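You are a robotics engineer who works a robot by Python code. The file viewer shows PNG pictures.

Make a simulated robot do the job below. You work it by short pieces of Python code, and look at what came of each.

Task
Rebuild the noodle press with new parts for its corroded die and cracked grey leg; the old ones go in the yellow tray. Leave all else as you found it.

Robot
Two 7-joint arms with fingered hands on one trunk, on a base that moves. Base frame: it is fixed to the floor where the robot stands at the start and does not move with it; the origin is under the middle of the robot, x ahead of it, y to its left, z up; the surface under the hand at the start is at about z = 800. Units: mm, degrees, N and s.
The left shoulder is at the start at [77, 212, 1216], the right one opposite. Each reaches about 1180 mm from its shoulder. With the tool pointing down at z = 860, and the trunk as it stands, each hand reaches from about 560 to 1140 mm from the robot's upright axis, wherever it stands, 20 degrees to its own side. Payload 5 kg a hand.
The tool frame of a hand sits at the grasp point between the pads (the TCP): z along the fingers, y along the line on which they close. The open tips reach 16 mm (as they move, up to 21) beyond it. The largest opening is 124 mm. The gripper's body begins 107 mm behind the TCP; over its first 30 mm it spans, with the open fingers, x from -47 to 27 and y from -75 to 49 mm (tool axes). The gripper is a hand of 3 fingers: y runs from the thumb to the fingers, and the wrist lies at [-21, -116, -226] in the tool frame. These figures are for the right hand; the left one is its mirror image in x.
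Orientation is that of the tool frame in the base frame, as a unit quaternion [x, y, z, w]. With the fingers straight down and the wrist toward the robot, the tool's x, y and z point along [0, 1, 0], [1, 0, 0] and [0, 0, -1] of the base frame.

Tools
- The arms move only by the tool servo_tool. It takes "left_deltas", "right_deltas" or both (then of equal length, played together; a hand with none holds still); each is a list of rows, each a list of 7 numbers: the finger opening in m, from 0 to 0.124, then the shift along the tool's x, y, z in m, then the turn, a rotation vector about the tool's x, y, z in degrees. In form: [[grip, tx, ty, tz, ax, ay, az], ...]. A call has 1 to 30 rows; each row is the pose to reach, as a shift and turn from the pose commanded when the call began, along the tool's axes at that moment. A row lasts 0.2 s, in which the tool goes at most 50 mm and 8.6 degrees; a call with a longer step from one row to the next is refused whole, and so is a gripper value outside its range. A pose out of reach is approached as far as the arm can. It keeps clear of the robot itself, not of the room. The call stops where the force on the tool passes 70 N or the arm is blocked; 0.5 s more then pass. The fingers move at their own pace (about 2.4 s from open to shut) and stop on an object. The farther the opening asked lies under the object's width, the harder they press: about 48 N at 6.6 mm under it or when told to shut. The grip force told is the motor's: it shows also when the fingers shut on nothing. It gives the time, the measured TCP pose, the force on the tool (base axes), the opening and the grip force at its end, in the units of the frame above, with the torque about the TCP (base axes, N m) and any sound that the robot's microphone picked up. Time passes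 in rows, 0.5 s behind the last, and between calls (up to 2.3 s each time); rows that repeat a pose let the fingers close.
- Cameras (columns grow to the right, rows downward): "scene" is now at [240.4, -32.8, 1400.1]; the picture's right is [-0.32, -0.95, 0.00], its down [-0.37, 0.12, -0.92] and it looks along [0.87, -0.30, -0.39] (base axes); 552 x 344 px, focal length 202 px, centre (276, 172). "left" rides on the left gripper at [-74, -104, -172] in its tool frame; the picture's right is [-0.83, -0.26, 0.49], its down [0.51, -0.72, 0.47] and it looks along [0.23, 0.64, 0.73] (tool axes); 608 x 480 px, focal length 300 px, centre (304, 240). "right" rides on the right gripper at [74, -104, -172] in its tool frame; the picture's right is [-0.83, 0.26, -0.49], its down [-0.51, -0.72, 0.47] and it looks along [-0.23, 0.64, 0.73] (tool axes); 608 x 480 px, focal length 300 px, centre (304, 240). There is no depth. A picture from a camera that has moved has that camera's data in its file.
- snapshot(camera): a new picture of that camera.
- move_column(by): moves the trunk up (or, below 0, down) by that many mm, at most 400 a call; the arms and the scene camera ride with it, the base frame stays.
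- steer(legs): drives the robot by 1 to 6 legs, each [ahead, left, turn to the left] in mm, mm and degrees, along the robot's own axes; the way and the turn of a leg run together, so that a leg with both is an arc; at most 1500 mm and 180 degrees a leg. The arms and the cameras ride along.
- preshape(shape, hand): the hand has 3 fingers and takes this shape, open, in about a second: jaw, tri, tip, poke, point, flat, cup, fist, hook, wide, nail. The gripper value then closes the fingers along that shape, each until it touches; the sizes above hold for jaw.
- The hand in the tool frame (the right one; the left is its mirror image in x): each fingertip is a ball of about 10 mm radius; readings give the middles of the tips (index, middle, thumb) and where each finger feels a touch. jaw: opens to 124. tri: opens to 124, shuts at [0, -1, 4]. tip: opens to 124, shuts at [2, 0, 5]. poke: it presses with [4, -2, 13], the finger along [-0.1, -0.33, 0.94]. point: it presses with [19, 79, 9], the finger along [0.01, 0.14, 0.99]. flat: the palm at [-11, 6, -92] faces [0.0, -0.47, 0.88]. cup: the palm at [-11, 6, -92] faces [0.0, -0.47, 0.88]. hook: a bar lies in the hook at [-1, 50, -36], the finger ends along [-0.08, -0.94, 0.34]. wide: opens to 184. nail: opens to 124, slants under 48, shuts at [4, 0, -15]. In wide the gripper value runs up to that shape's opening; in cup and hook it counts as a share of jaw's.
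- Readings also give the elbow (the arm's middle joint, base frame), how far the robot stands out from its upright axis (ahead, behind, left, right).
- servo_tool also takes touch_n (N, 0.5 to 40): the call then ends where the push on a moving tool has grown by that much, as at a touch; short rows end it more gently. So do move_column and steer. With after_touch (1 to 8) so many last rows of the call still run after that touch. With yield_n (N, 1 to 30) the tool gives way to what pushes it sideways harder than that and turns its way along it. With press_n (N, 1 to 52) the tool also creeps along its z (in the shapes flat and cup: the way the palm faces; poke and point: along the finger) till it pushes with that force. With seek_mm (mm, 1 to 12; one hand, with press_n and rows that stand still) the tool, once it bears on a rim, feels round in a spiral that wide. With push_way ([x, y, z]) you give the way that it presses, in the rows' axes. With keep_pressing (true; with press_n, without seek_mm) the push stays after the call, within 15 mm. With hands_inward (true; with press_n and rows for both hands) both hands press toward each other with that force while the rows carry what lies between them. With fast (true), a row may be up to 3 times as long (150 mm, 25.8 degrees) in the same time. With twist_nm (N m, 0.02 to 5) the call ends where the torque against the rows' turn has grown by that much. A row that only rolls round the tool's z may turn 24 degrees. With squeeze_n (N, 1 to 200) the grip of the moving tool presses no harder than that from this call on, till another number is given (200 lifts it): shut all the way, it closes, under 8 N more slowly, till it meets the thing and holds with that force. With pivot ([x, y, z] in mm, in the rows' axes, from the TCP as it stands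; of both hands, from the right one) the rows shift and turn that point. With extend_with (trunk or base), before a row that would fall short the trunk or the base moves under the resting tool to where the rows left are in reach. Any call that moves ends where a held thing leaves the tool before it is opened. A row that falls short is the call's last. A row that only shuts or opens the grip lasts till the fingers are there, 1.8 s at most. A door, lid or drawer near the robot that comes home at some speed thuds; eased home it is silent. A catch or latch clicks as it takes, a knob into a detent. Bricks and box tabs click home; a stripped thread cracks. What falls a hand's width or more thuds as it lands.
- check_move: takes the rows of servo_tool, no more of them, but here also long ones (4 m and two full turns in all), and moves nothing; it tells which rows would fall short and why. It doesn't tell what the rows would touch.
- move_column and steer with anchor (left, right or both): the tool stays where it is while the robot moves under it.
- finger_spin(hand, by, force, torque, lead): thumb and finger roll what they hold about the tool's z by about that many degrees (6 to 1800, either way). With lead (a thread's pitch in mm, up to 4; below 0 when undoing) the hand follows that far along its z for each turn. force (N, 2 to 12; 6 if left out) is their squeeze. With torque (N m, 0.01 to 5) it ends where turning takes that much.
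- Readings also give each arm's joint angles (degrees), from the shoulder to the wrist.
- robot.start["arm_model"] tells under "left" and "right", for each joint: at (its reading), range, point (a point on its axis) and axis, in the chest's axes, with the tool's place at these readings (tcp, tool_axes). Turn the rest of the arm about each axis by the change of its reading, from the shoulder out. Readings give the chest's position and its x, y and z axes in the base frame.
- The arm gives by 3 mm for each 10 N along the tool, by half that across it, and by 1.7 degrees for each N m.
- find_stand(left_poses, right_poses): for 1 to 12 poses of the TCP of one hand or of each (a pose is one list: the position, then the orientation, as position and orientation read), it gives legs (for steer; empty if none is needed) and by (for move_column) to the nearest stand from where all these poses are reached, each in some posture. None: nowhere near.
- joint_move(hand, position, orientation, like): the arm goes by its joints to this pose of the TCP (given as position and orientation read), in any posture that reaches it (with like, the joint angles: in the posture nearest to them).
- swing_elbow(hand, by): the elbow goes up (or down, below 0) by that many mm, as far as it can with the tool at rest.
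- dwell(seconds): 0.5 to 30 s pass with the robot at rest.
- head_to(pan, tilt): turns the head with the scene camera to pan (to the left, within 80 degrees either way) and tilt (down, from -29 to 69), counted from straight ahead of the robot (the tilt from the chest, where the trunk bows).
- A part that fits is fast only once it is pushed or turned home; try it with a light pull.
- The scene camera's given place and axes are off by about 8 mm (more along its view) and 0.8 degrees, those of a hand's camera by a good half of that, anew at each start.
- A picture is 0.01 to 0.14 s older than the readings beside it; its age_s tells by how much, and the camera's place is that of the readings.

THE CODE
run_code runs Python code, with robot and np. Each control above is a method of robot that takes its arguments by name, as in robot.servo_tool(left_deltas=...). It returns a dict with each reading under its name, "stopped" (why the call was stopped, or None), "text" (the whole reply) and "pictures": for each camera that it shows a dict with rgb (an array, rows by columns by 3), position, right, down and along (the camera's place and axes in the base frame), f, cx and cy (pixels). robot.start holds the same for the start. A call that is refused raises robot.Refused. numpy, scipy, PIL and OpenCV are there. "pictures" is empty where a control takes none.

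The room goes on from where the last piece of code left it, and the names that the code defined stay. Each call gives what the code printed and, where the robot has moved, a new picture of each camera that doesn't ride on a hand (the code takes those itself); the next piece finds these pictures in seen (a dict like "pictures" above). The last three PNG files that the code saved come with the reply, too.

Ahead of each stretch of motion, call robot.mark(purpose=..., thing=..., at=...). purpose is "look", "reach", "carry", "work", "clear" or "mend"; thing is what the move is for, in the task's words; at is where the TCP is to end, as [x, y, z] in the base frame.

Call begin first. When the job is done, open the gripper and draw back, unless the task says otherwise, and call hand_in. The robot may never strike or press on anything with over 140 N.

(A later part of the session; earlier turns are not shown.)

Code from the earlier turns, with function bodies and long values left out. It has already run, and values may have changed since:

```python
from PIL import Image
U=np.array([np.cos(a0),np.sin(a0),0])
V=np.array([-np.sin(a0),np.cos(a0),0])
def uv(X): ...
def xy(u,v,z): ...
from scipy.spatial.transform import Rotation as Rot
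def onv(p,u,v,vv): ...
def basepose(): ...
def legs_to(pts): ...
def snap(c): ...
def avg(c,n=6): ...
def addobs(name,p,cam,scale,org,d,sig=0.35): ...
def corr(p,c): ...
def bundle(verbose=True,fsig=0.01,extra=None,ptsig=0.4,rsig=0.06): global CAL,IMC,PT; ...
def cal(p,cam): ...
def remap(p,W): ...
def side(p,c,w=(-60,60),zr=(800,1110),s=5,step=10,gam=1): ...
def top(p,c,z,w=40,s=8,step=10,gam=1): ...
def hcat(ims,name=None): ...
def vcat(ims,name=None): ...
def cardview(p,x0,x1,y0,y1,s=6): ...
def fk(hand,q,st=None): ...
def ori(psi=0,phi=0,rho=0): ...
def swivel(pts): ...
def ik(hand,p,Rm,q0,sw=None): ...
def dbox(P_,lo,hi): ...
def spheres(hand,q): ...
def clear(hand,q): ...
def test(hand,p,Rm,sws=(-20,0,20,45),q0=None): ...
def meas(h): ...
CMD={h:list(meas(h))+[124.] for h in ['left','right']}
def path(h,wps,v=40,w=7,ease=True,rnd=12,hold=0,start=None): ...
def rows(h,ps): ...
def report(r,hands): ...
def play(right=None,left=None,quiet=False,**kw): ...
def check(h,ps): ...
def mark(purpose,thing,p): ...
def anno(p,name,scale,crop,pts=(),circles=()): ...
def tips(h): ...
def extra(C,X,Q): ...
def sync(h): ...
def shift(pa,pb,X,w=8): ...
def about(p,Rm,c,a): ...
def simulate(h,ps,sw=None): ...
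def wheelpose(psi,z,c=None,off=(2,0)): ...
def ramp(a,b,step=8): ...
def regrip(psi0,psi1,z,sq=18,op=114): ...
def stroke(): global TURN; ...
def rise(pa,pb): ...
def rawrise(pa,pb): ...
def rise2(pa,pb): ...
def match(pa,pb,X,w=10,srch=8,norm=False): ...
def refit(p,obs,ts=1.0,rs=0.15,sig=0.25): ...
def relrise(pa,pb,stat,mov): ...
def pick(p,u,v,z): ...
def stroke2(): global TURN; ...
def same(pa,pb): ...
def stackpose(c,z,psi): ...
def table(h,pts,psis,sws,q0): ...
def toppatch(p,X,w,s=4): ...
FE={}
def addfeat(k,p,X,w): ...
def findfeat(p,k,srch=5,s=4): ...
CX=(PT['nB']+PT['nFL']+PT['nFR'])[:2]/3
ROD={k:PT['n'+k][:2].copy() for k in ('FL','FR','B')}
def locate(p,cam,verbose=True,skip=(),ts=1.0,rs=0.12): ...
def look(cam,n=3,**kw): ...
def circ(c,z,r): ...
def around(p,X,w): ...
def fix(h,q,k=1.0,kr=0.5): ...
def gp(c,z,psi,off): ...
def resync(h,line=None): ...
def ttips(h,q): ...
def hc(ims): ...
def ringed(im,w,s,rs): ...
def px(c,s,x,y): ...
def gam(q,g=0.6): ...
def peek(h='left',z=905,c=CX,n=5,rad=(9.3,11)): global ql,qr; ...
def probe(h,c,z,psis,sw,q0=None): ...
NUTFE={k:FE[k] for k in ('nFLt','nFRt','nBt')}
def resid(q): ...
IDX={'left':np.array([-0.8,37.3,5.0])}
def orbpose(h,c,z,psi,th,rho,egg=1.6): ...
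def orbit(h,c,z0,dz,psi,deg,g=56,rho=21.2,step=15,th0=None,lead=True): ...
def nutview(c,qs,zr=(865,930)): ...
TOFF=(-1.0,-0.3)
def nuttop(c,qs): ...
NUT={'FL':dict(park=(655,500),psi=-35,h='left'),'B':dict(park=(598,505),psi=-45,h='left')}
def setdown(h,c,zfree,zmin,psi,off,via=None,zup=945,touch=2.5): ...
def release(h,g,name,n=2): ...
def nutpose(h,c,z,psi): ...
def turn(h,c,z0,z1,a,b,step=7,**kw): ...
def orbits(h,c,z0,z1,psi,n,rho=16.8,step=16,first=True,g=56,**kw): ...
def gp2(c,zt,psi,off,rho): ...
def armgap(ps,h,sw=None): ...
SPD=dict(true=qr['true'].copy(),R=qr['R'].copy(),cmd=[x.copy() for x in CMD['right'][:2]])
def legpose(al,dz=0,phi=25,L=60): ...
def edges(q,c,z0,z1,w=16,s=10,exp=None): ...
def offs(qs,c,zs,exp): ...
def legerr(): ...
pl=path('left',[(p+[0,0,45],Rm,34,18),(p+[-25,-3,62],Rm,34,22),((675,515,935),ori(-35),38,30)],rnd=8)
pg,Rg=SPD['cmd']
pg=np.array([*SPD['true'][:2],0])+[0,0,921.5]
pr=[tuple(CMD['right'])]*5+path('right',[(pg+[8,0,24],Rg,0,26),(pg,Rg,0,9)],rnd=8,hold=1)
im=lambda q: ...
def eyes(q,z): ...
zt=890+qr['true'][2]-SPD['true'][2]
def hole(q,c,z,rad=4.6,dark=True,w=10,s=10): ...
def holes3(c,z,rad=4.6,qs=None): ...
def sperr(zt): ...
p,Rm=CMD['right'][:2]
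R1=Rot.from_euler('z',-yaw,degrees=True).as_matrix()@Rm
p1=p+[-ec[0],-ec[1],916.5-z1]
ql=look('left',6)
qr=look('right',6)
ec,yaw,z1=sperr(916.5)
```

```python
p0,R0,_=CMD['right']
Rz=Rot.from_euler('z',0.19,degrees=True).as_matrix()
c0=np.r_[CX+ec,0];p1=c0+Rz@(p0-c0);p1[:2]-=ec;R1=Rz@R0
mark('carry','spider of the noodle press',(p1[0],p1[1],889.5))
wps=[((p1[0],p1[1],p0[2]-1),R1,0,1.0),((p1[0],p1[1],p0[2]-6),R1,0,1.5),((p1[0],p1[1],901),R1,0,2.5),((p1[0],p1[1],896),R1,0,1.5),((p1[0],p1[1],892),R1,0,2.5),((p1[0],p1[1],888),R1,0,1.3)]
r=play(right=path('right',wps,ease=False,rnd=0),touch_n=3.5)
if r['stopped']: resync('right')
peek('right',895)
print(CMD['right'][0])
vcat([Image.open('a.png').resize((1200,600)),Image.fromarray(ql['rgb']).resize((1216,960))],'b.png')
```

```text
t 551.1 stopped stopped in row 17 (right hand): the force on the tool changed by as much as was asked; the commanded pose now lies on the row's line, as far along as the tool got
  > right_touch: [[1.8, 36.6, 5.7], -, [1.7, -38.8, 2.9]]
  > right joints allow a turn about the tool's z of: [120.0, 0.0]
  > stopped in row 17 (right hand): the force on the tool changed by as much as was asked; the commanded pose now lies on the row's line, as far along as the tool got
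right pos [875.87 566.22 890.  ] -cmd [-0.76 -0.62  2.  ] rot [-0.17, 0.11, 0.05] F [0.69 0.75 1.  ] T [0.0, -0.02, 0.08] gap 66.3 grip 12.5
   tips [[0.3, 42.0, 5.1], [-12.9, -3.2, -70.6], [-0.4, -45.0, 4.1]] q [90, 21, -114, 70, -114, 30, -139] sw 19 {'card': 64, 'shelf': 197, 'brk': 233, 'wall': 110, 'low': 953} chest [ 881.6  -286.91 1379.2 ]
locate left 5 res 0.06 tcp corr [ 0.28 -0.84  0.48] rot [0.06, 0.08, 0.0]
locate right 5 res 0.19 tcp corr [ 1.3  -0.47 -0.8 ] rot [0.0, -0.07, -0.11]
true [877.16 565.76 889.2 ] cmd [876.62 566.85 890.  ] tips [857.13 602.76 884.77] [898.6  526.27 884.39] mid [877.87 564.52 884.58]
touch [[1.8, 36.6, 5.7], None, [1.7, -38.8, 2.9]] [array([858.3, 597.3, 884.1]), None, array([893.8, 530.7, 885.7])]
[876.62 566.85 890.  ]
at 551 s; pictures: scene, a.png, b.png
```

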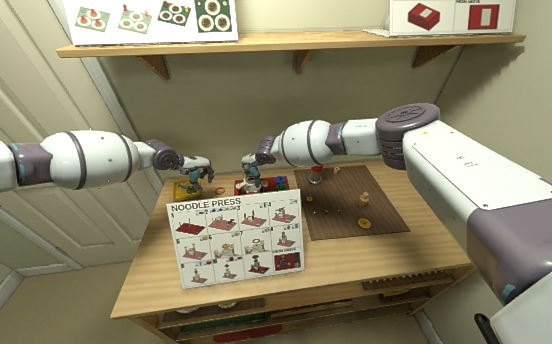

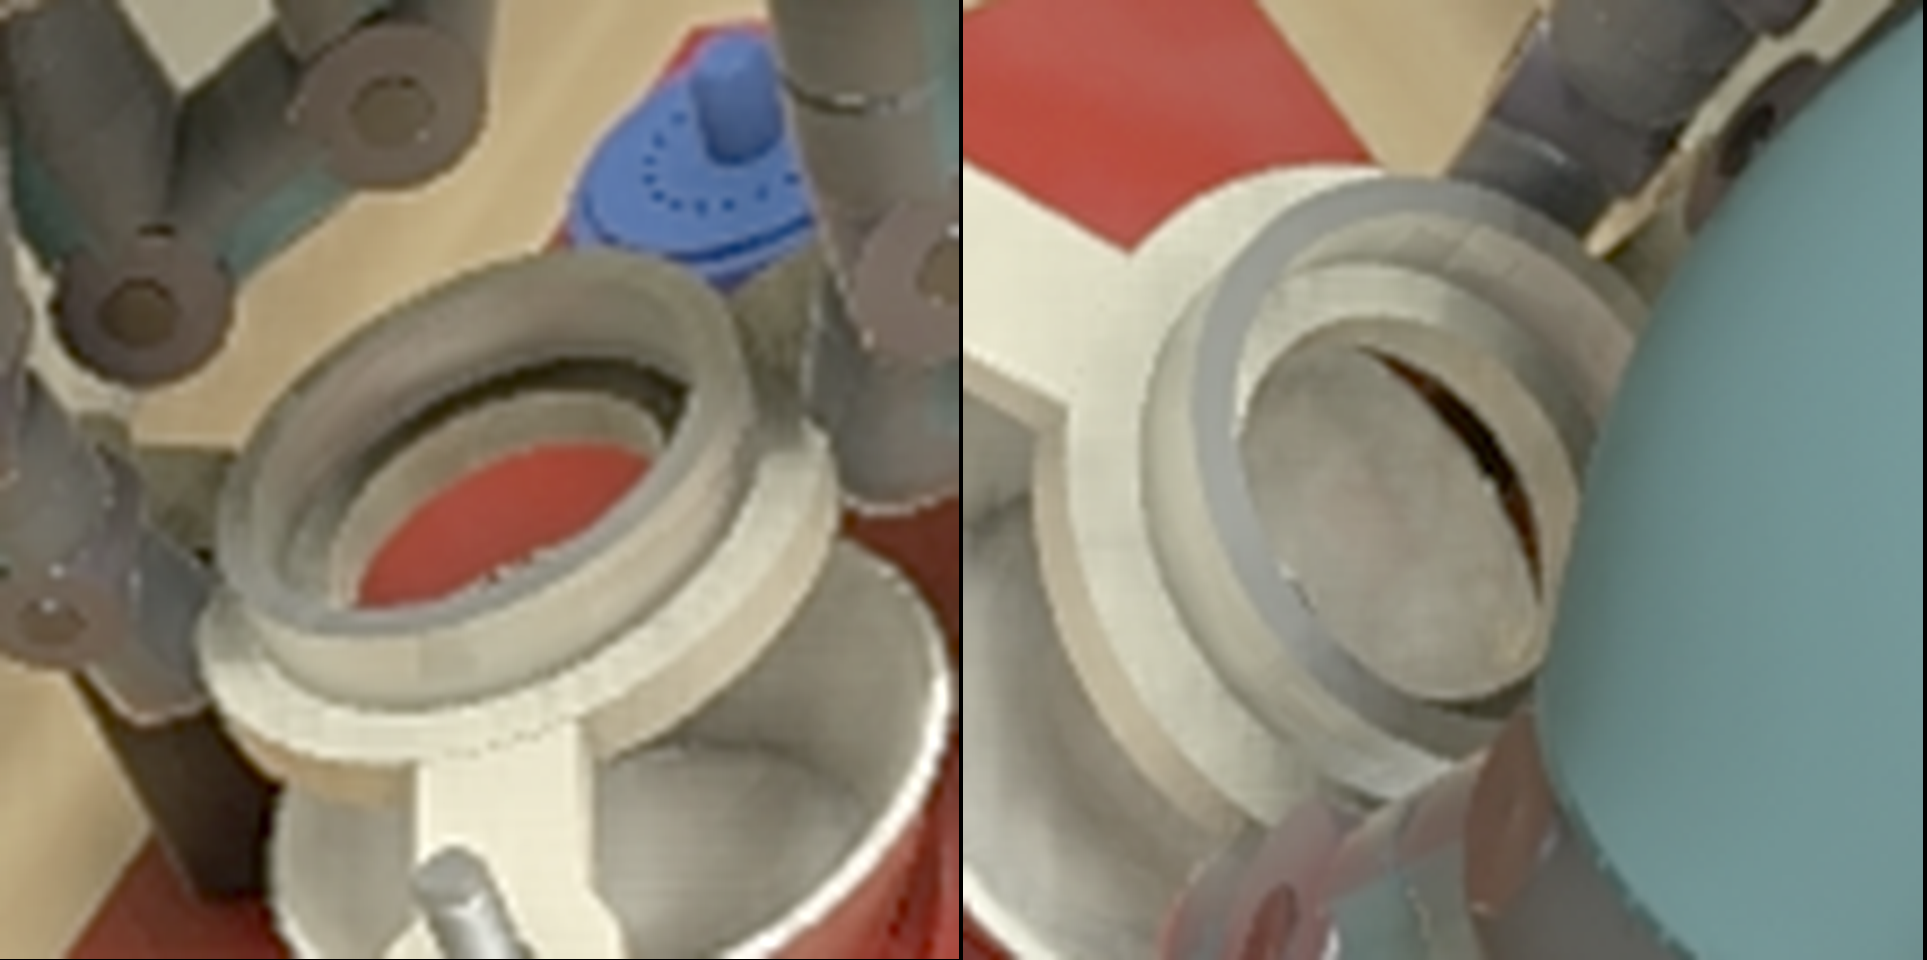

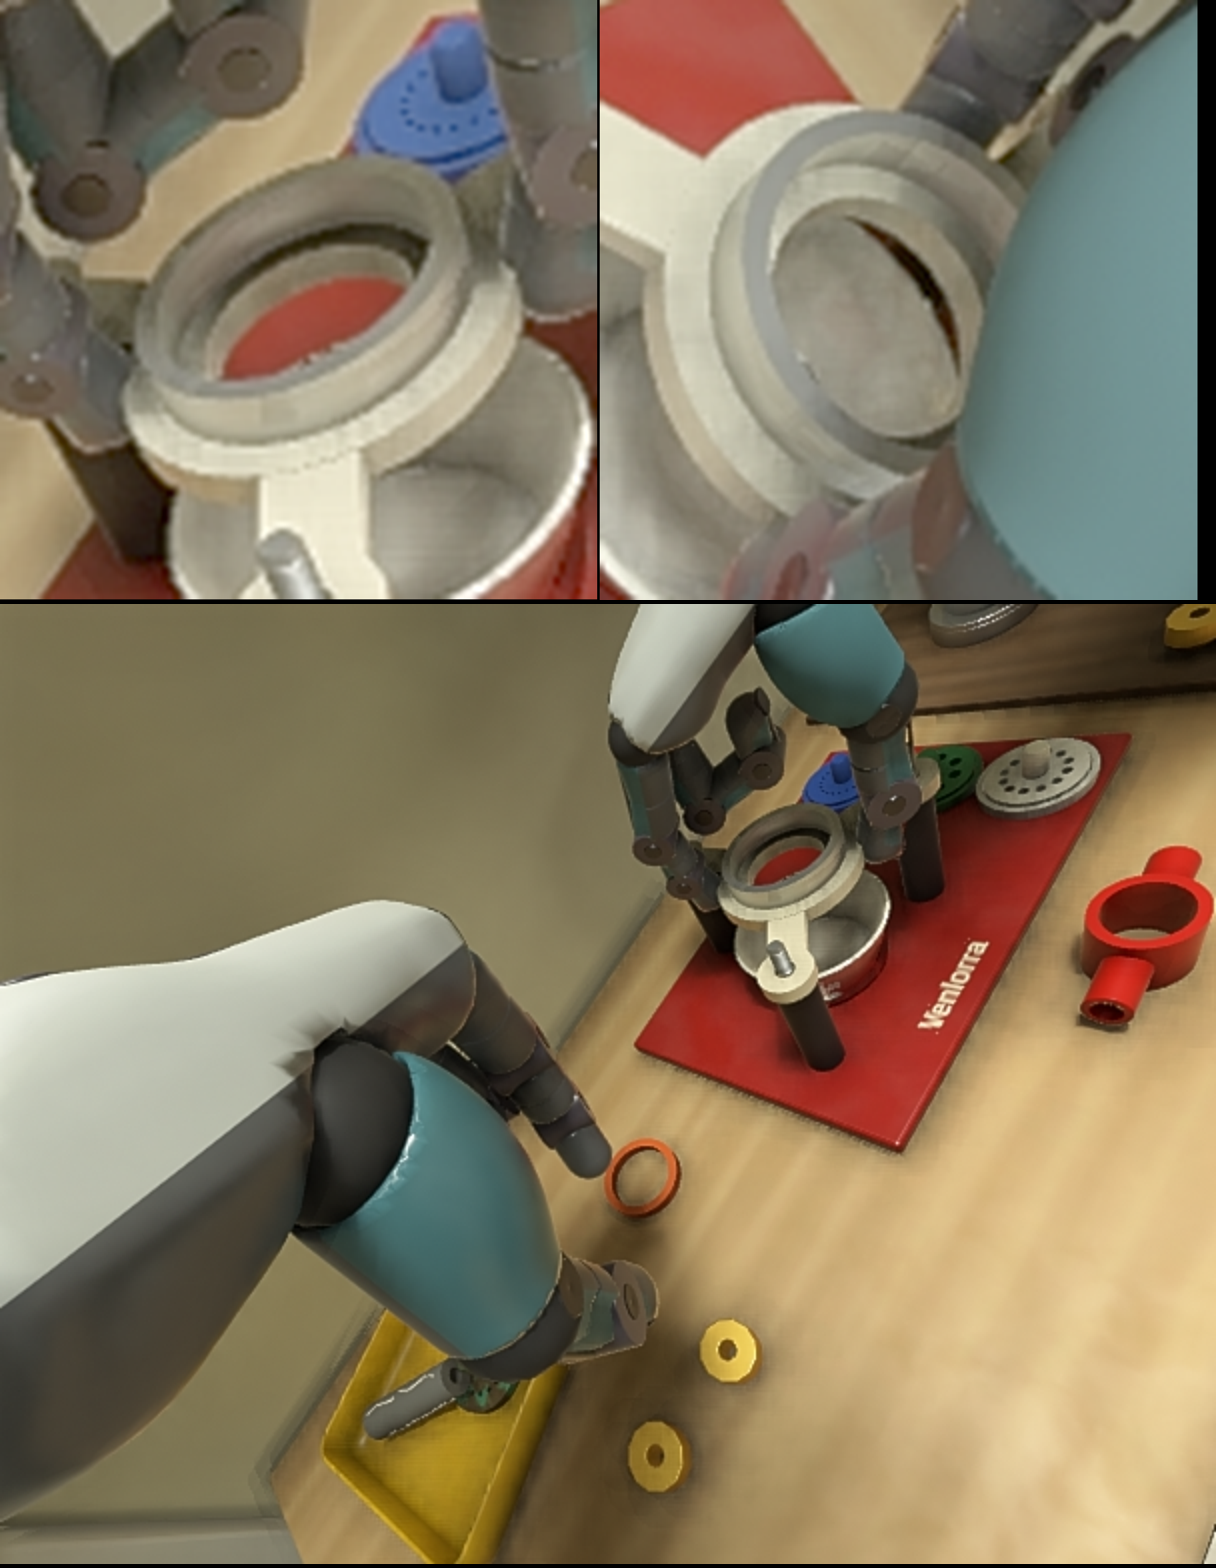

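```python
hcat([side(ql,ROD['FL'],w=(-22,22),zr=(860,920),s=10,step=5),side(qr,ROD['FL'],w=(-22,22),zr=(860,920),s=10,step=5),side(qr,ROD['FR'],w=(-22,22),zr=(860,920),s=10,step=5),side(ql,ROD['FR'],w=(-22,22),zr=(860,920),s=10,step=5)],'a.png')
hcat(eyes(ql,890)+eyes(qr,890),'b.png')
for k in NUT: print(k,{a:b for a,b in NUT[k].items() if a!='pic'})
```

```text
FL {'park': (655, 500), 'psi': -35, 'h': 'left', 'cmd': array([654.35, 500.82, 817.1 ]), 'm': array([652.66, 502.52, 817.  ])}
B {'park': (598, 505), 'psi': -45, 'h': 'left', 'cmd': array([597.51, 505.92, 817.5 ]), 'm': array([598.27, 506.82, 817.4 ])}
FR {'park': (1137, 462), 'psi': 5, 'h': 'right', 'cmd': array([1137.97,  462.39,  824.6 ]), 'm': array([1136.68,  462.74,  824.8 ])}
at 551 s; pictures: a.png, b.png
```

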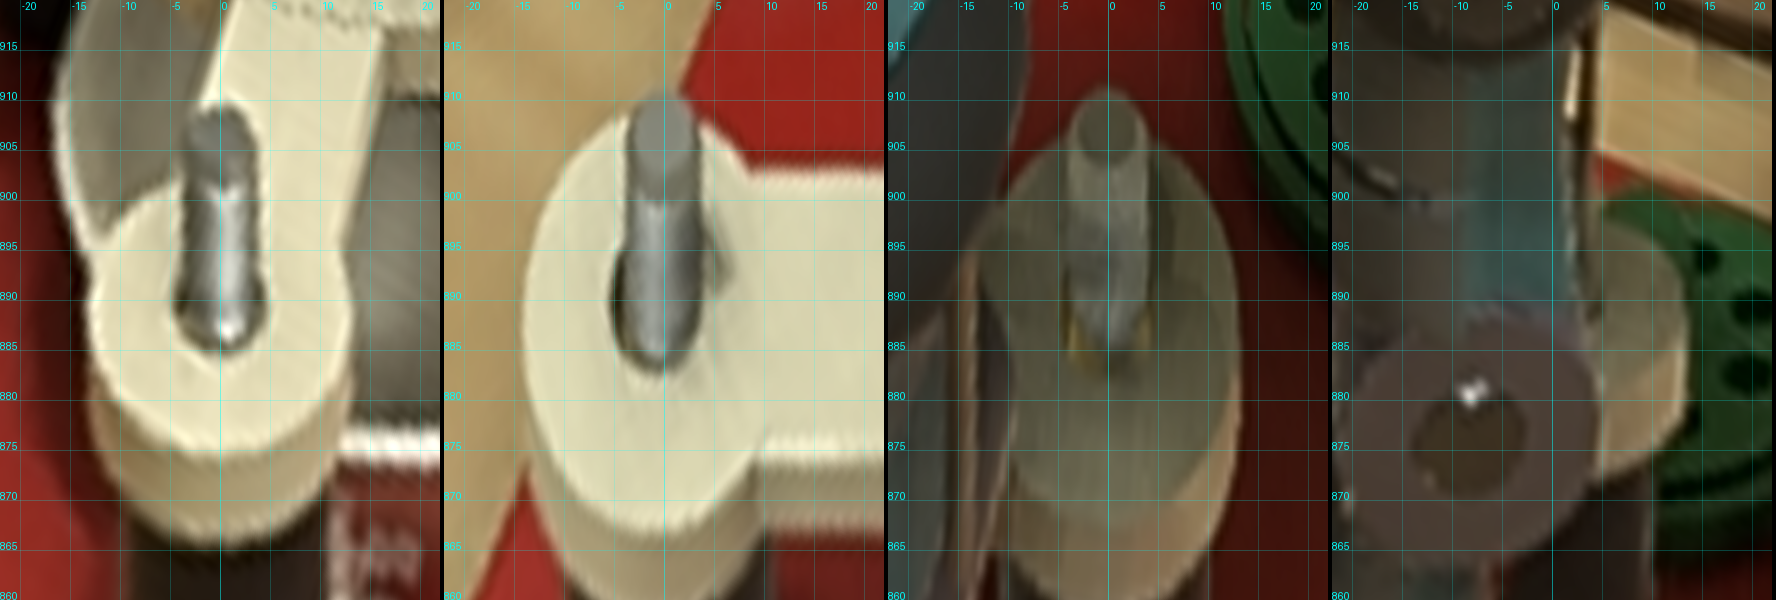

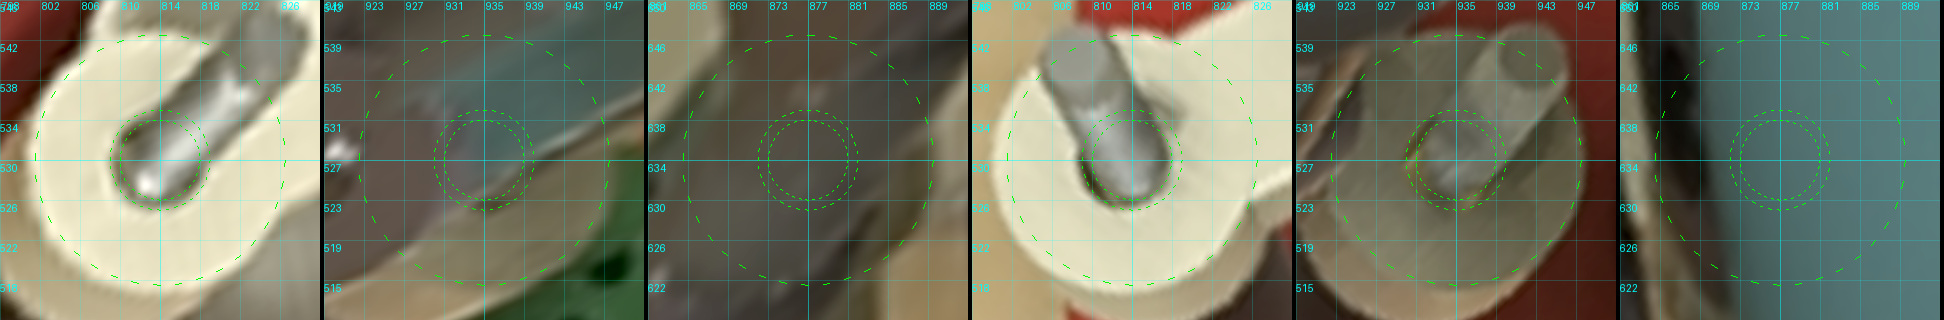

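```python
for k in ('FL','B'):
    c=NUT[k]['m'][:2];print(k,c,hole(ql,c,815.5,4.2),hole(ql,c,815.5,13.2,w=19))
print(TOFF,IDX)
hcat([ringed(top(ql,NUT[k]['m'][:2],815.5,w=22,s=12,step=4),22,12,(4,13.5)) for k in ('FL','B')]+[Image.fromarray(NUT[k]['pic']['rgb']) for k in ('FR',)],'a.png')
print(FE.keys(),NUTFE.keys())
```

```text
FL [652.66 502.52] [ 2.5 -4. ] [ 2.3 -4. ]
B [598.27 506.82] [ 0.4 -3.2] [ 0.5 -3.3]
(-1.0, -0.3) {'left': array([ 0. , 37.4,  4.7]), 'right': array([ 0. , 37.4,  4.9])}
dict_keys(['lgV', 'lgo', 'lga', 'wL', 'wR', 'wF', 'gL', 'gR', 'gF', 'bF', 'bR']) dict_keys(['nFLt', 'nFRt', 'nBt'])
at 551 s; pictures: a.png
```

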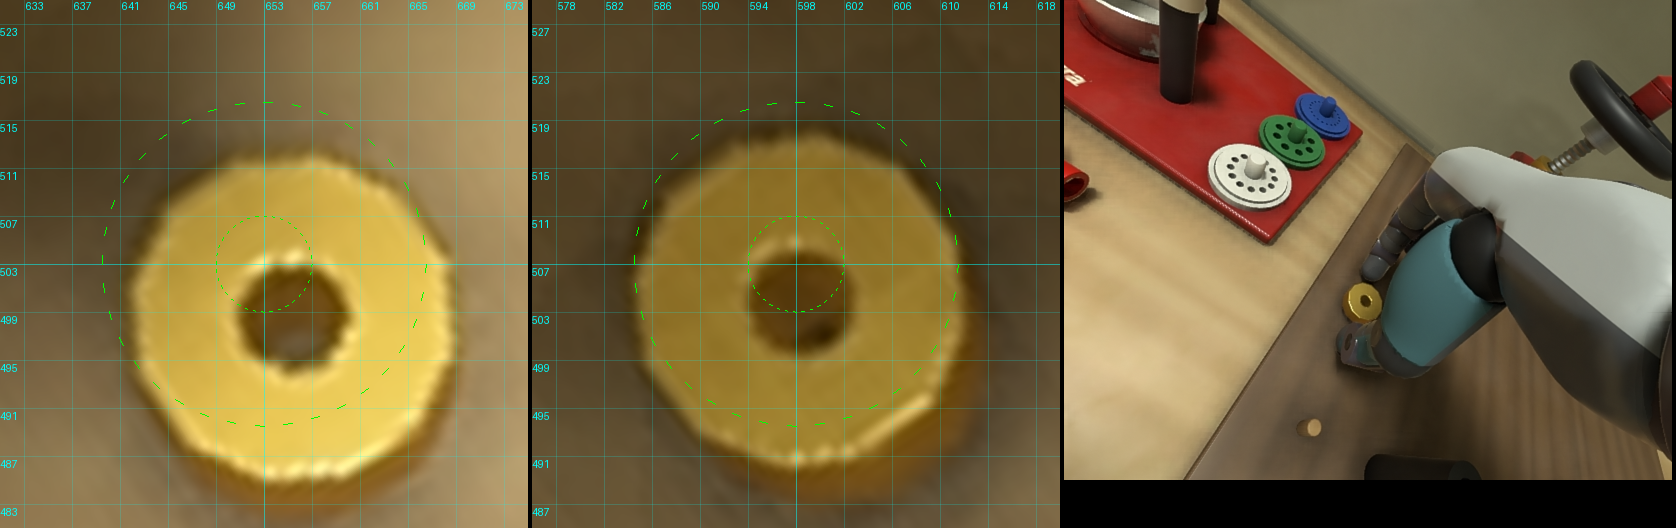

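```python
p0,R0,_=CMD['right']
r=release('right',86,'spider of the noodle press')
NC={'FL':np.array([654.8,498.8]),'B':np.array([598.7,503.8]),'FR':np.array([1136.7,462.5])}
pr,Rr=nutpose('right',NC['FR'],850,5);pl,Rl=nutpose('left',NC['FL'],843,-35)
psr=path('right',[((p0[0],p0[1],925),R0,86,14),((p0[0]+20,p0[1]-8,950),R0,80,30),((1090,480,930),Rr,50,40),((pr[0],pr[1],880),Rr,44,30),(pr,Rr,44,20)],rnd=8)
psl=path('left',[((pl[0],pl[1],885),Rl,44,14),(pl,Rl,44,12)],rnd=8)
simulate('right',psr);simulate('left',psl)
mark('reach','nuts of the noodle press',pr)
r=play(right=psr,left=[tuple(CMD['left'])]*(len(psr)-len(psl))+psl)
ql=look('left',5);qr=look('right',5)
print(ql['true'],qr['true'])
print(hole(ql,NC['FL'],815.5,4.2),hole(qr,NC['FR'],823,4.2))
hcat([anno(gam(ql),None,5,around(ql,(*NC['FL'],815),80)),anno(gam(qr),None,5,around(qr,(*NC['FR'],823),80))],'a.png')
hcat([Image.fromarray(ql['rgb']),Image.fromarray(qr['rgb'])],'b.png')
```

```text
right n 15 worst {'card': 37, 'shelf': 165, 'brk': 203, 'wall': 108, 'low': 914} ikerr 0.0 qend [  87.   48. -114.   92. -140.   38. -109.]
left n 10 worst {'card': 48, 'shelf': 195, 'brk': 242, 'wall': 160, 'low': 907} ikerr 0.0 qend [  88.   42. -116.   79.   85.  -21.    7.]
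t 556.3 stopped None
  > left joints allow a turn about the tool's z of: [0.0, 0.0]
  > right joints allow a turn about the tool's z of: [330.0, -20.0]
right pos [1136.26  461.94  851.7 ] -cmd [-1.41 -0.94  1.7 ] rot [0.04, -0.11, 0.17] F [-0.09  0.8  -0.1 ] T [-0.03, 0.03, -0.01] gap 42.0 grip 0.0
   tips [[0.7, 30.7, 4.3], [-13.0, -4.5, -57.1], [0.4, -32.2, 3.3]] q [88, 48, -114, 93, -141, 38, -108] sw 19 {'card': 50, 'shelf': 293, 'brk': 348, 'wall': 213, 'low': 914} chest [ 881.69 -287.21 1379.2 ]
left pos [654.3  500.75 841.4 ] -cmd [ 0.15  1.13 -1.6 ] rot [0.23, -0.23, 0.02] F [ 0.51  0.49 -0.4 ] T [-0.01, 0.0, 0.03] gap 42.7 grip 0.1
   tips [[-1.3, 30.8, 5.1], [13.4, -4.6, -57.2], [-0.2, -31.1, 3.1]] q [89, 42, -118, 79, 86, -19, 7] sw 24 {'card': 47, 'shelf': 260, 'brk': 310, 'wall': 176, 'low': 905} chest [ 881.69 -287.21 1379.2 ]
locate left 3 res 0.08 tcp corr [ 0.08 -0.05  0.18] rot [0.02, 0.01, -0.01]
locate right 8 res 0.14 tcp corr [ 0.6  -0.72 -0.25] rot [-0.01, 0.03, -0.06]
[654.38 500.7  841.58] [1136.86  461.22  851.45]
[ 0.1 -1.2] [ 0.3 -1. ]
at 556 s; pictures: scene, a.png, b.png
```

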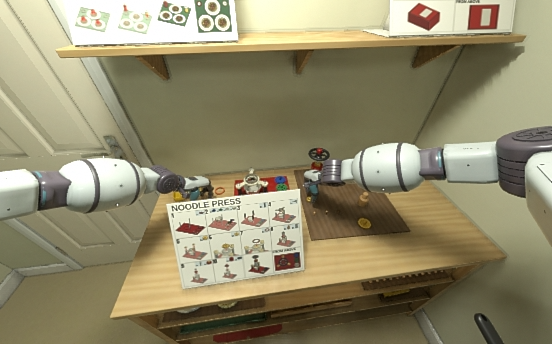

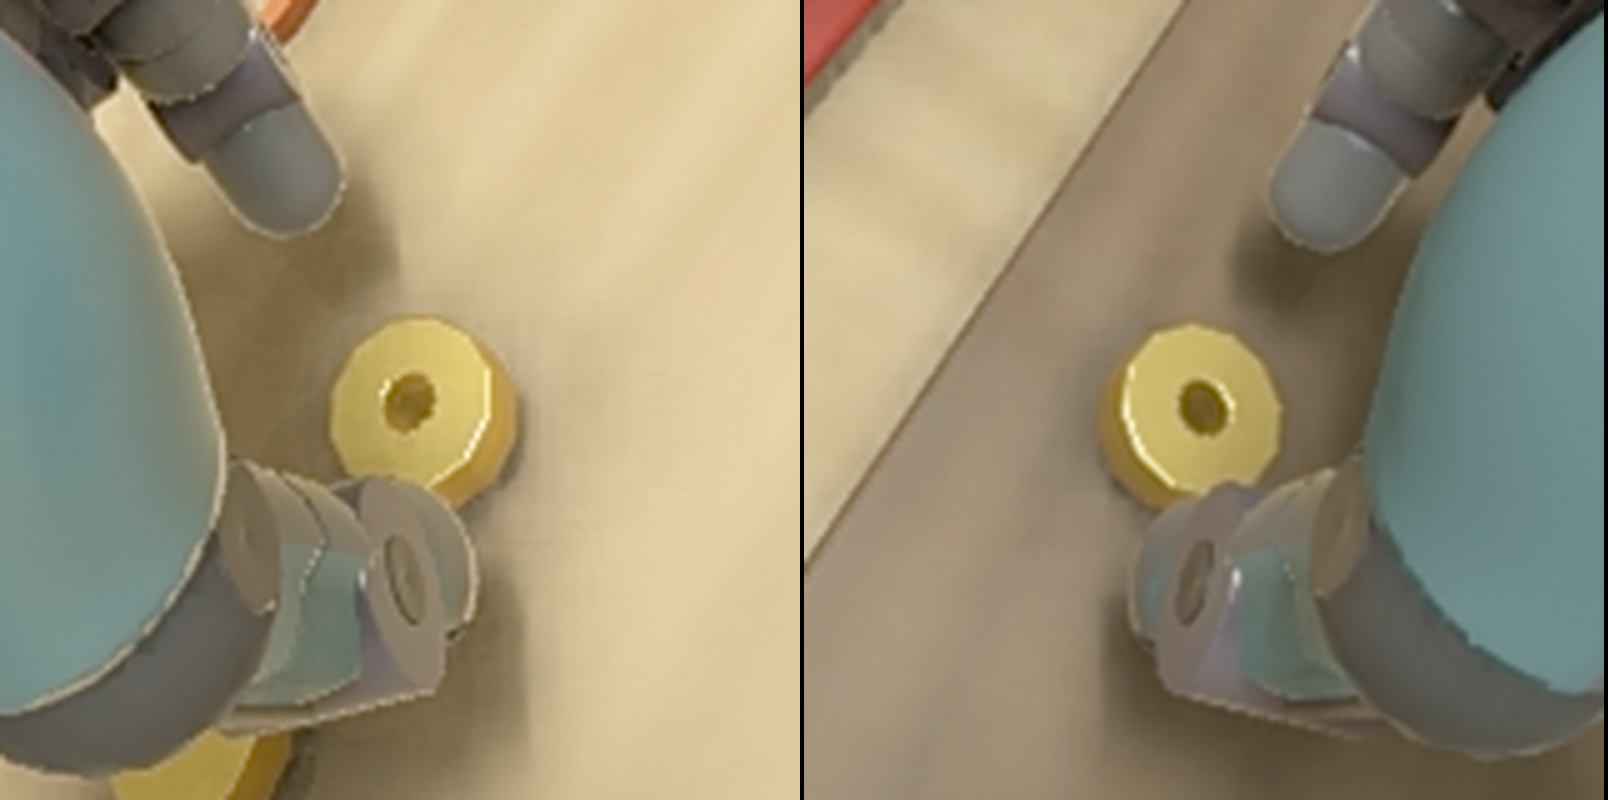

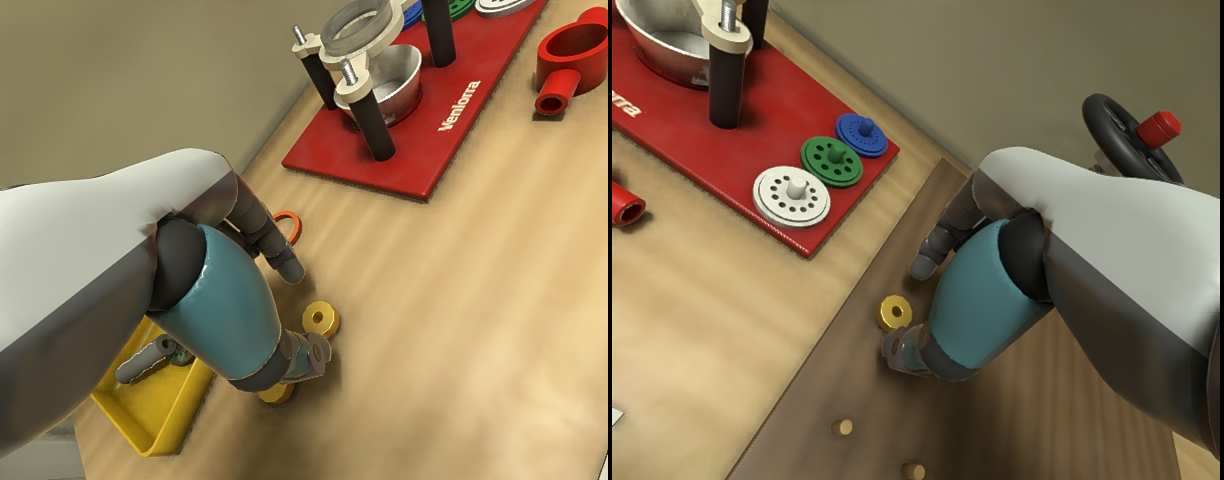

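```python
NC['FL']=NC['FL']+[0.1,-1.2];NC['FR']=NC['FR']+[0.3,-1.0]
fix('left',ql,0.8);fix('right',qr,0.8)
pl,Rl=nutpose('left',NC['FL'],818,-35);pr,Rr=nutpose('right',NC['FR'],825.6,5)
mark('reach','nuts of the noodle press',pl)
psl=path('left',[(pl+[0,0,10],Rl,40,8),(pl,Rl,38,5)],rnd=4);psr=path('right',[(pr+[0,0,10],Rr,40,8),(pr,Rr,38,5)],rnd=4)
r=play(left=psl,right=psr,touch_n=3)
ql=look('left',4);qr=look('right',4)
for h,q,k,z in (('left',ql,'FL',815.5),('right',qr,'FR',823)):
    T=ttips(h,q);print(h,'true',q['true'],'mid',(T[0]+T[2])/2,'nut',NC[k]+hole(q,NC[k],z,4.2))
hcat([anno(gam(ql),None,7,around(ql,(*NC['FL'],815),55)),anno(gam(qr),None,7,around(qr,(*NC['FR'],823),55))],'a.png')
```

```text
t 558.0 stopped None
  > right_touch: [[4.9, 32.4, 17.5], -, -]
  > left joints allow a turn about the tool's z of: [0.0, 0.0]
  > right joints allow a turn about the tool's z of: [330.0, -20.0]
right pos [1139.05  462.35  826.2 ] -cmd [1.08 0.47 0.6 ] rot [0.04, -0.11, 0.17] F [ 0.01 -0.36  0.3 ] T [-0.01, 0.01, 0.0] gap 37.9 grip 0.0
   tips [[0.6, 28.4, 5.1], [-13.0, -4.5, -57.1], [-0.2, -31.1, 4.3]] q [85, 47, -114, 90, -143, 37, -107] sw 20 {'card': 63, 'shelf': 308, 'brk': 368, 'wall': 212, 'low': 888} chest [ 881.35 -287.09 1379.3 ]
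left pos [652.78 498.42 818.  ] -cmd [-1.47 -0.    0.  ] rot [0.12, -0.23, 0.02] F [-1.15  0.4  -0.1 ] T [0.03, -0.0, 0.01] gap 41.0 grip 0.1
   tips [[-1.0, 28.6, 4.8], [13.4, -4.6, -57.2], [-0.4, -29.8, 3.0]] q [88, 41, -119, 77, 87, -18, 6] sw 25 {'card': 49, 'shelf': 274, 'brk': 324, 'wall': 176, 'low': 881} chest [ 881.35 -287.09 1379.3 ]
locate left 3 res 0.07 tcp corr [-0.14 -0.29 -0.32] rot [-0.02, 0.01, 0.0]
locate right 7 res 0.26 tcp corr [ 0.35 -0.81 -0.19] rot [0.03, 0.02, -0.03]
left true [652.64 498.12 817.68] mid [652.89 497.24 813.78] nut [654.4 497.9]
right true [1139.41  461.54  826.01] mid [1139.34  460.18  821.31] nut [1137.   461.6]
at 558 s; pictures: scene, a.png
```

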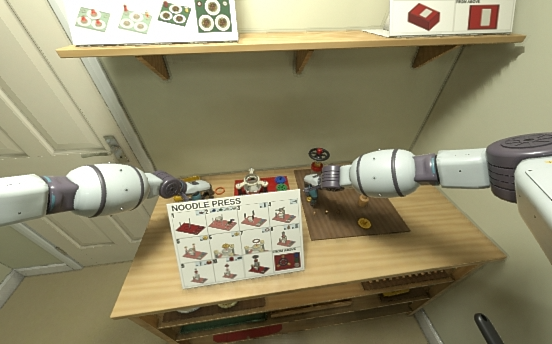

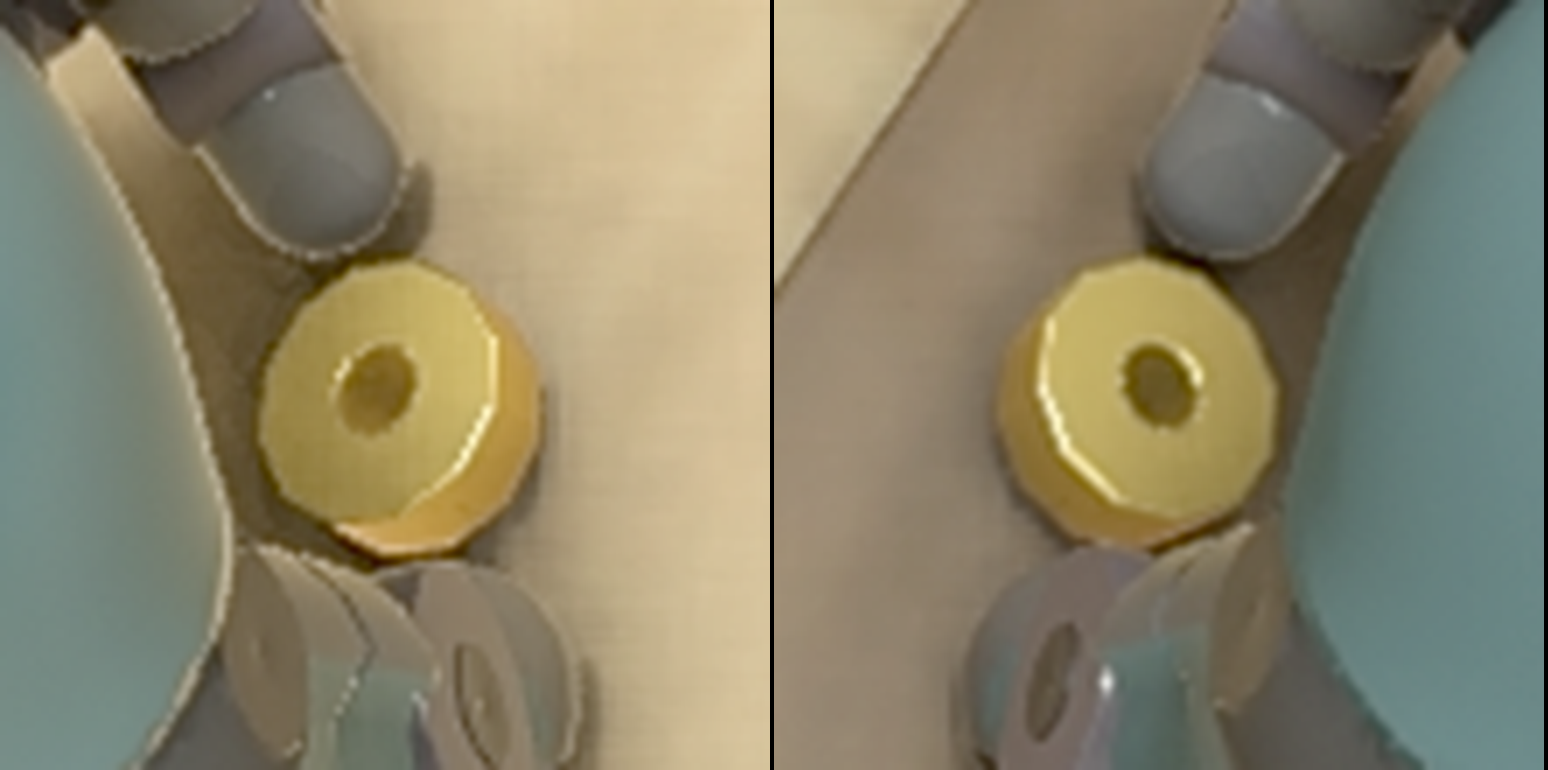

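```python
pl=CMD['left'][0]+[1.1,0.6,0.3];pr=CMD['right'][0]+[-1.4,0.45,0.6];Rl=CMD['left'][1];Rr=CMD['right'][1]
mark('reach','nuts of the noodle press',pl)
r=play(left=[(pl,Rl,38),(pl,Rl,0),(pl,Rl,0)],right=[(pr,Rr,38),(pr,Rr,0),(pr,Rr,0)],squeeze_n=7)
ql=look('left',4);qr=look('right',4)
for h,q,k,z in (('left',ql,'FL',815.5),('right',qr,'FR',823)):
    T=ttips(h,q);c=NC[k]+hole(q,NC[k],z,4.2);print(h,'true',q['true'],'mid',(T[0]+T[2])/2,'nut',c,'in tool',q['R'].T@(np.r_[c,z]-q['true']))
    NUT[k]['grip']=q
hcat([anno(gam(ql),None,7,around(ql,(*NC['FL'],815),55)),anno(gam(qr),None,7,around(qr,(*NC['FR'],823),55))],'a.png')
```

```text
t 560.0 stopped None
  > left_mean force: [-0.33, 0.26, -0.24]
  > left_touch: [[-2.2, 13.3, 5.1], -, [0.4, -13.4, 3.3]]
  > right_mean force: [-0.13, -0.08, 0.61]
  > right_touch: [[2.4, 11.9, 6.4], -, [1.1, -14.6, 2.9]]
  > left joints allow a turn about the tool's z of: [0.0, 0.0]
  > right joints allow a turn about the tool's z of: [330.0, -20.0]
right pos [1135.56  463.78  826.5 ] -cmd [-1.01  1.44  0.3 ] rot [0.04, -0.11, 0.17] F [ 0.56 -0.95  0.9 ] T [-0.01, -0.02, 0.0] gap 17.8 grip 6.8
   tips [[2.7, 18.3, 6.8], [-12.9, -4.5, -68.2], [-0.3, -22.1, 3.3]] q [85, 47, -114, 90, -143, 37, -107] sw 19 {'card': 62, 'shelf': 307, 'brk': 367, 'wall': 211, 'low': 889} chest [ 881.41 -287.17 1379.3 ]
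left pos [653.4  498.25 818.  ] -cmd [-1.96 -0.77 -0.3 ] rot [0.23, -0.23, 0.02] F [ 0.45 -0.29 -0.3 ] T [-0.0, 0.04, 0.01] gap 24.5 grip 6.7
   tips [[-2.5, 20.2, 4.0], [12.8, -4.1, -65.4], [-0.1, -21.9, 3.2]] q [88, 41, -119, 77, 86, -17, 6] sw 25 {'card': 49, 'shelf': 274, 'brk': 325, 'wall': 177, 'low': 881} chest [ 881.41 -287.17 1379.3 ]
locate left 3 res 0.11 tcp corr [ 1.15 -1.75  0.02] rot [0.05, 0.1, 0.0]
locate right 7 res 0.20 tcp corr [ 0.23 -0.55  0.22] rot [0.02, 0.03, -0.01]
left true [654.55 496.5  818.02] mid [655.14 495.07 814.42] nut [654.6 497.4] in tool [0.47 0.76 2.52]
right true [1135.78  463.23  826.72] mid [1134.77  461.23  821.66] nut [1136.7  461.7] in tool [-0.77 -1.61  3.72]
at 560 s; pictures: scene, a.png
```

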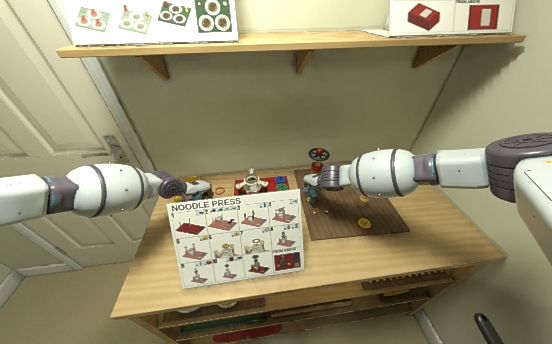

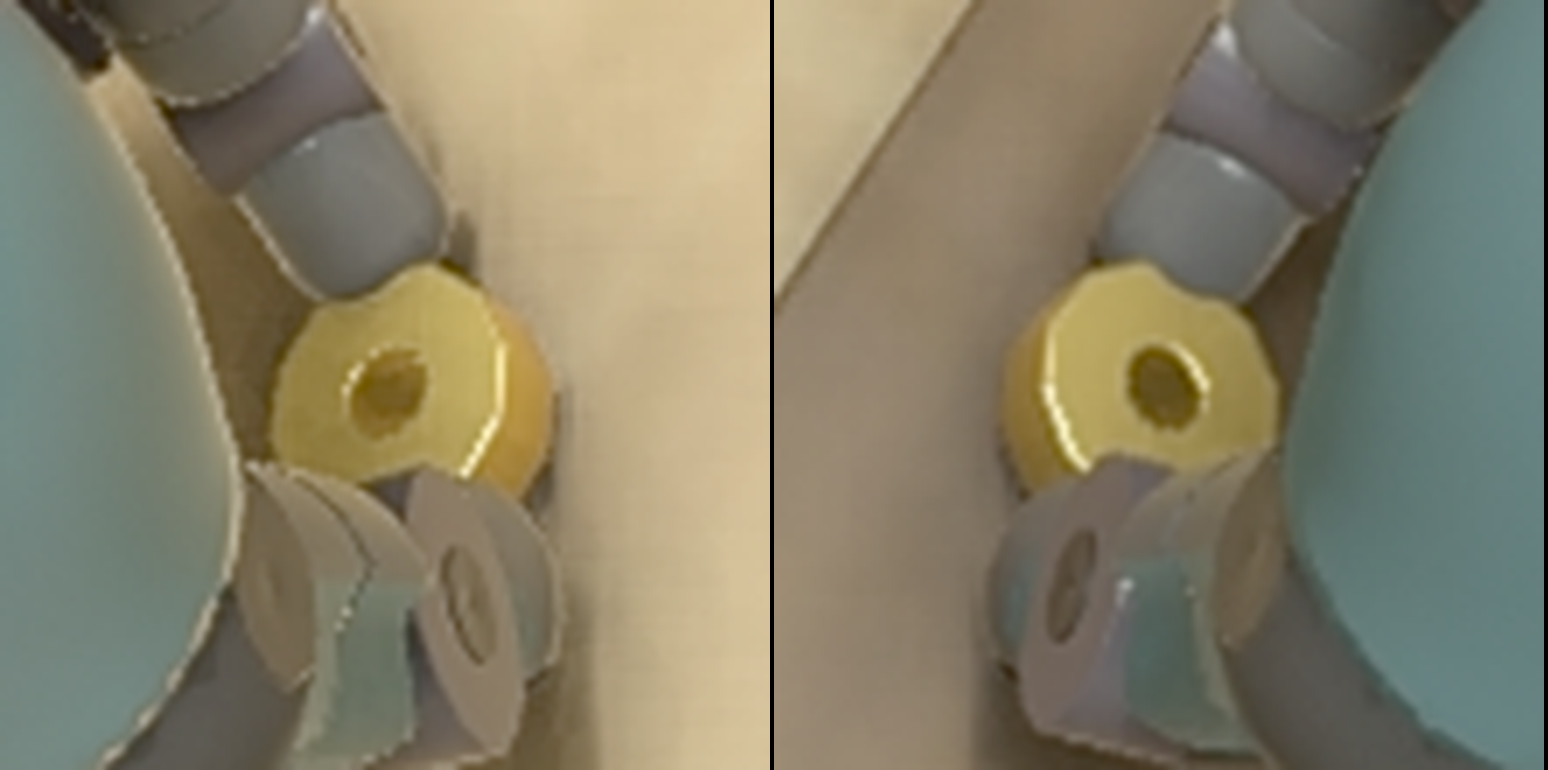

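```python
NOFF={'FL':(0.3,0.3),'FR':(-0.8,-1.6)}
p0,R0,_=CMD['left'];pl,Rl=gp(ROD['FL'],927.5,-15,NOFF['FL'])
psl=path('left',[((p0[0],p0[1],850),R0,0,14),((p0[0]+30,p0[1]+6,935),R0,0,34),((pl[0]-25,pl[1]-4,948),Rl,0,34),((pl[0],pl[1],940),Rl,0,16),(pl,Rl,0,8)],rnd=8)
p0,R0,_=CMD['right'];pr=np.array([1035,530,955.]);Rr=ori(20)
psr=path('right',[((p0[0],p0[1],860),R0,0,14),((p0[0]-25,p0[1]+12,935),R0,0,30),(pr,Rr,0,25)],rnd=8)
simulate('left',psl);simulate('right',psr)
mark('carry','nuts of the noodle press',pl)
r=play(left=psl,right=psr)
peek('left',915,ROD['FL'])
zt=ql['true'][2]-2.5
print(holes3(ROD['FL'],zt,4.2))
nutview(ROD['FL'],[ql,qr],(885,945))
```

```text
left n 13 worst {'card': 48, 'shelf': 170, 'brk': 215, 'wall': 143, 'low': 888} ikerr 0.0 qend [  99.   28. -121.   84.   56.  -37.   67.]
right n 11 worst {'card': 38, 'shelf': 177, 'brk': 215, 'wall': 143, 'low': 895} ikerr 0.0 qend [  97.   38. -115.   86. -116.   35. -134.]
t 563.1 stopped None
  > left_touch: [[-2.3, 12.2, 4.5], -, [-0.2, -12.9, 3.5]]
  > right_touch: [[1.4, 11.3, 6.2], -, [1.7, -13.8, 3.8]]
  > left joints allow a turn about the tool's z of: [20.0, -150.0]
  > right joints allow a turn about the tool's z of: [170.0, -10.0]
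right pos [1035.35  530.58  954.7 ] -cmd [ 0.35  0.58 -0.3 ] rot [0.05, -0.1, 0.17] F [-0.36 -0.01 -1.1 ] T [-0.03, 0.0, 0.01] gap 17.7 grip 7.2
   tips [[1.6, 18.5, 6.2], [-12.5, -4.4, -71.5], [-0.3, -22.1, 3.3]] q [97, 38, -115, 86, -116, 34, -134] sw 20 {'card': 96, 'shelf': 178, 'brk': 216, 'wall': 143, 'low': 1018} chest [ 881.35 -287.09 1379.4 ]
left pos [811.98 530.01 928.5 ] -cmd [-1.86  0.05  1.  ] rot [-0.16, -0.38, -0.13] F [-0.6  -0.19 -0.9 ] T [0.0, 0.0, 0.03] gap 23.8 grip 7.4
   tips [[-2.5, 20.2, 4.0], [13.5, -2.5, -71.4], [0.2, -22.1, 3.6]] q [94, 30, -114, 84, 54, -40, 62] sw 18 {'card': 72, 'shelf': 191, 'brk': 234, 'wall': 144, 'low': 992} chest [ 881.35 -287.09 1379.4 ]
locate left 9 res 0.22 tcp corr [ 0.06  0.35 -0.32] rot [0.04, -0.04, 0.02]
locate right 10 res 0.11 tcp corr [-0.4  -0.17 -1.31] rot [0.01, -0.04, -0.13]
true [812.04 530.36 928.18] cmd [813.83 529.96 927.5 ] tips [819.75 549.2  924.18] [806.1  509.07 924.6 ] mid [812.93 529.14 924.39]
touch [[-2.3, 12.2, 4.5], None, [-0.2, -12.9, 3.5]] [array([817.5, 541.5, 923.7]), None, array([808.9, 517.8, 924.7])]
(array([-0.62, -1.1 ]), np.float64(924.3748592263534), array([-0.,  0.,  0., -0.]))
at 563 s; pictures: scene, a.png, b.png
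```

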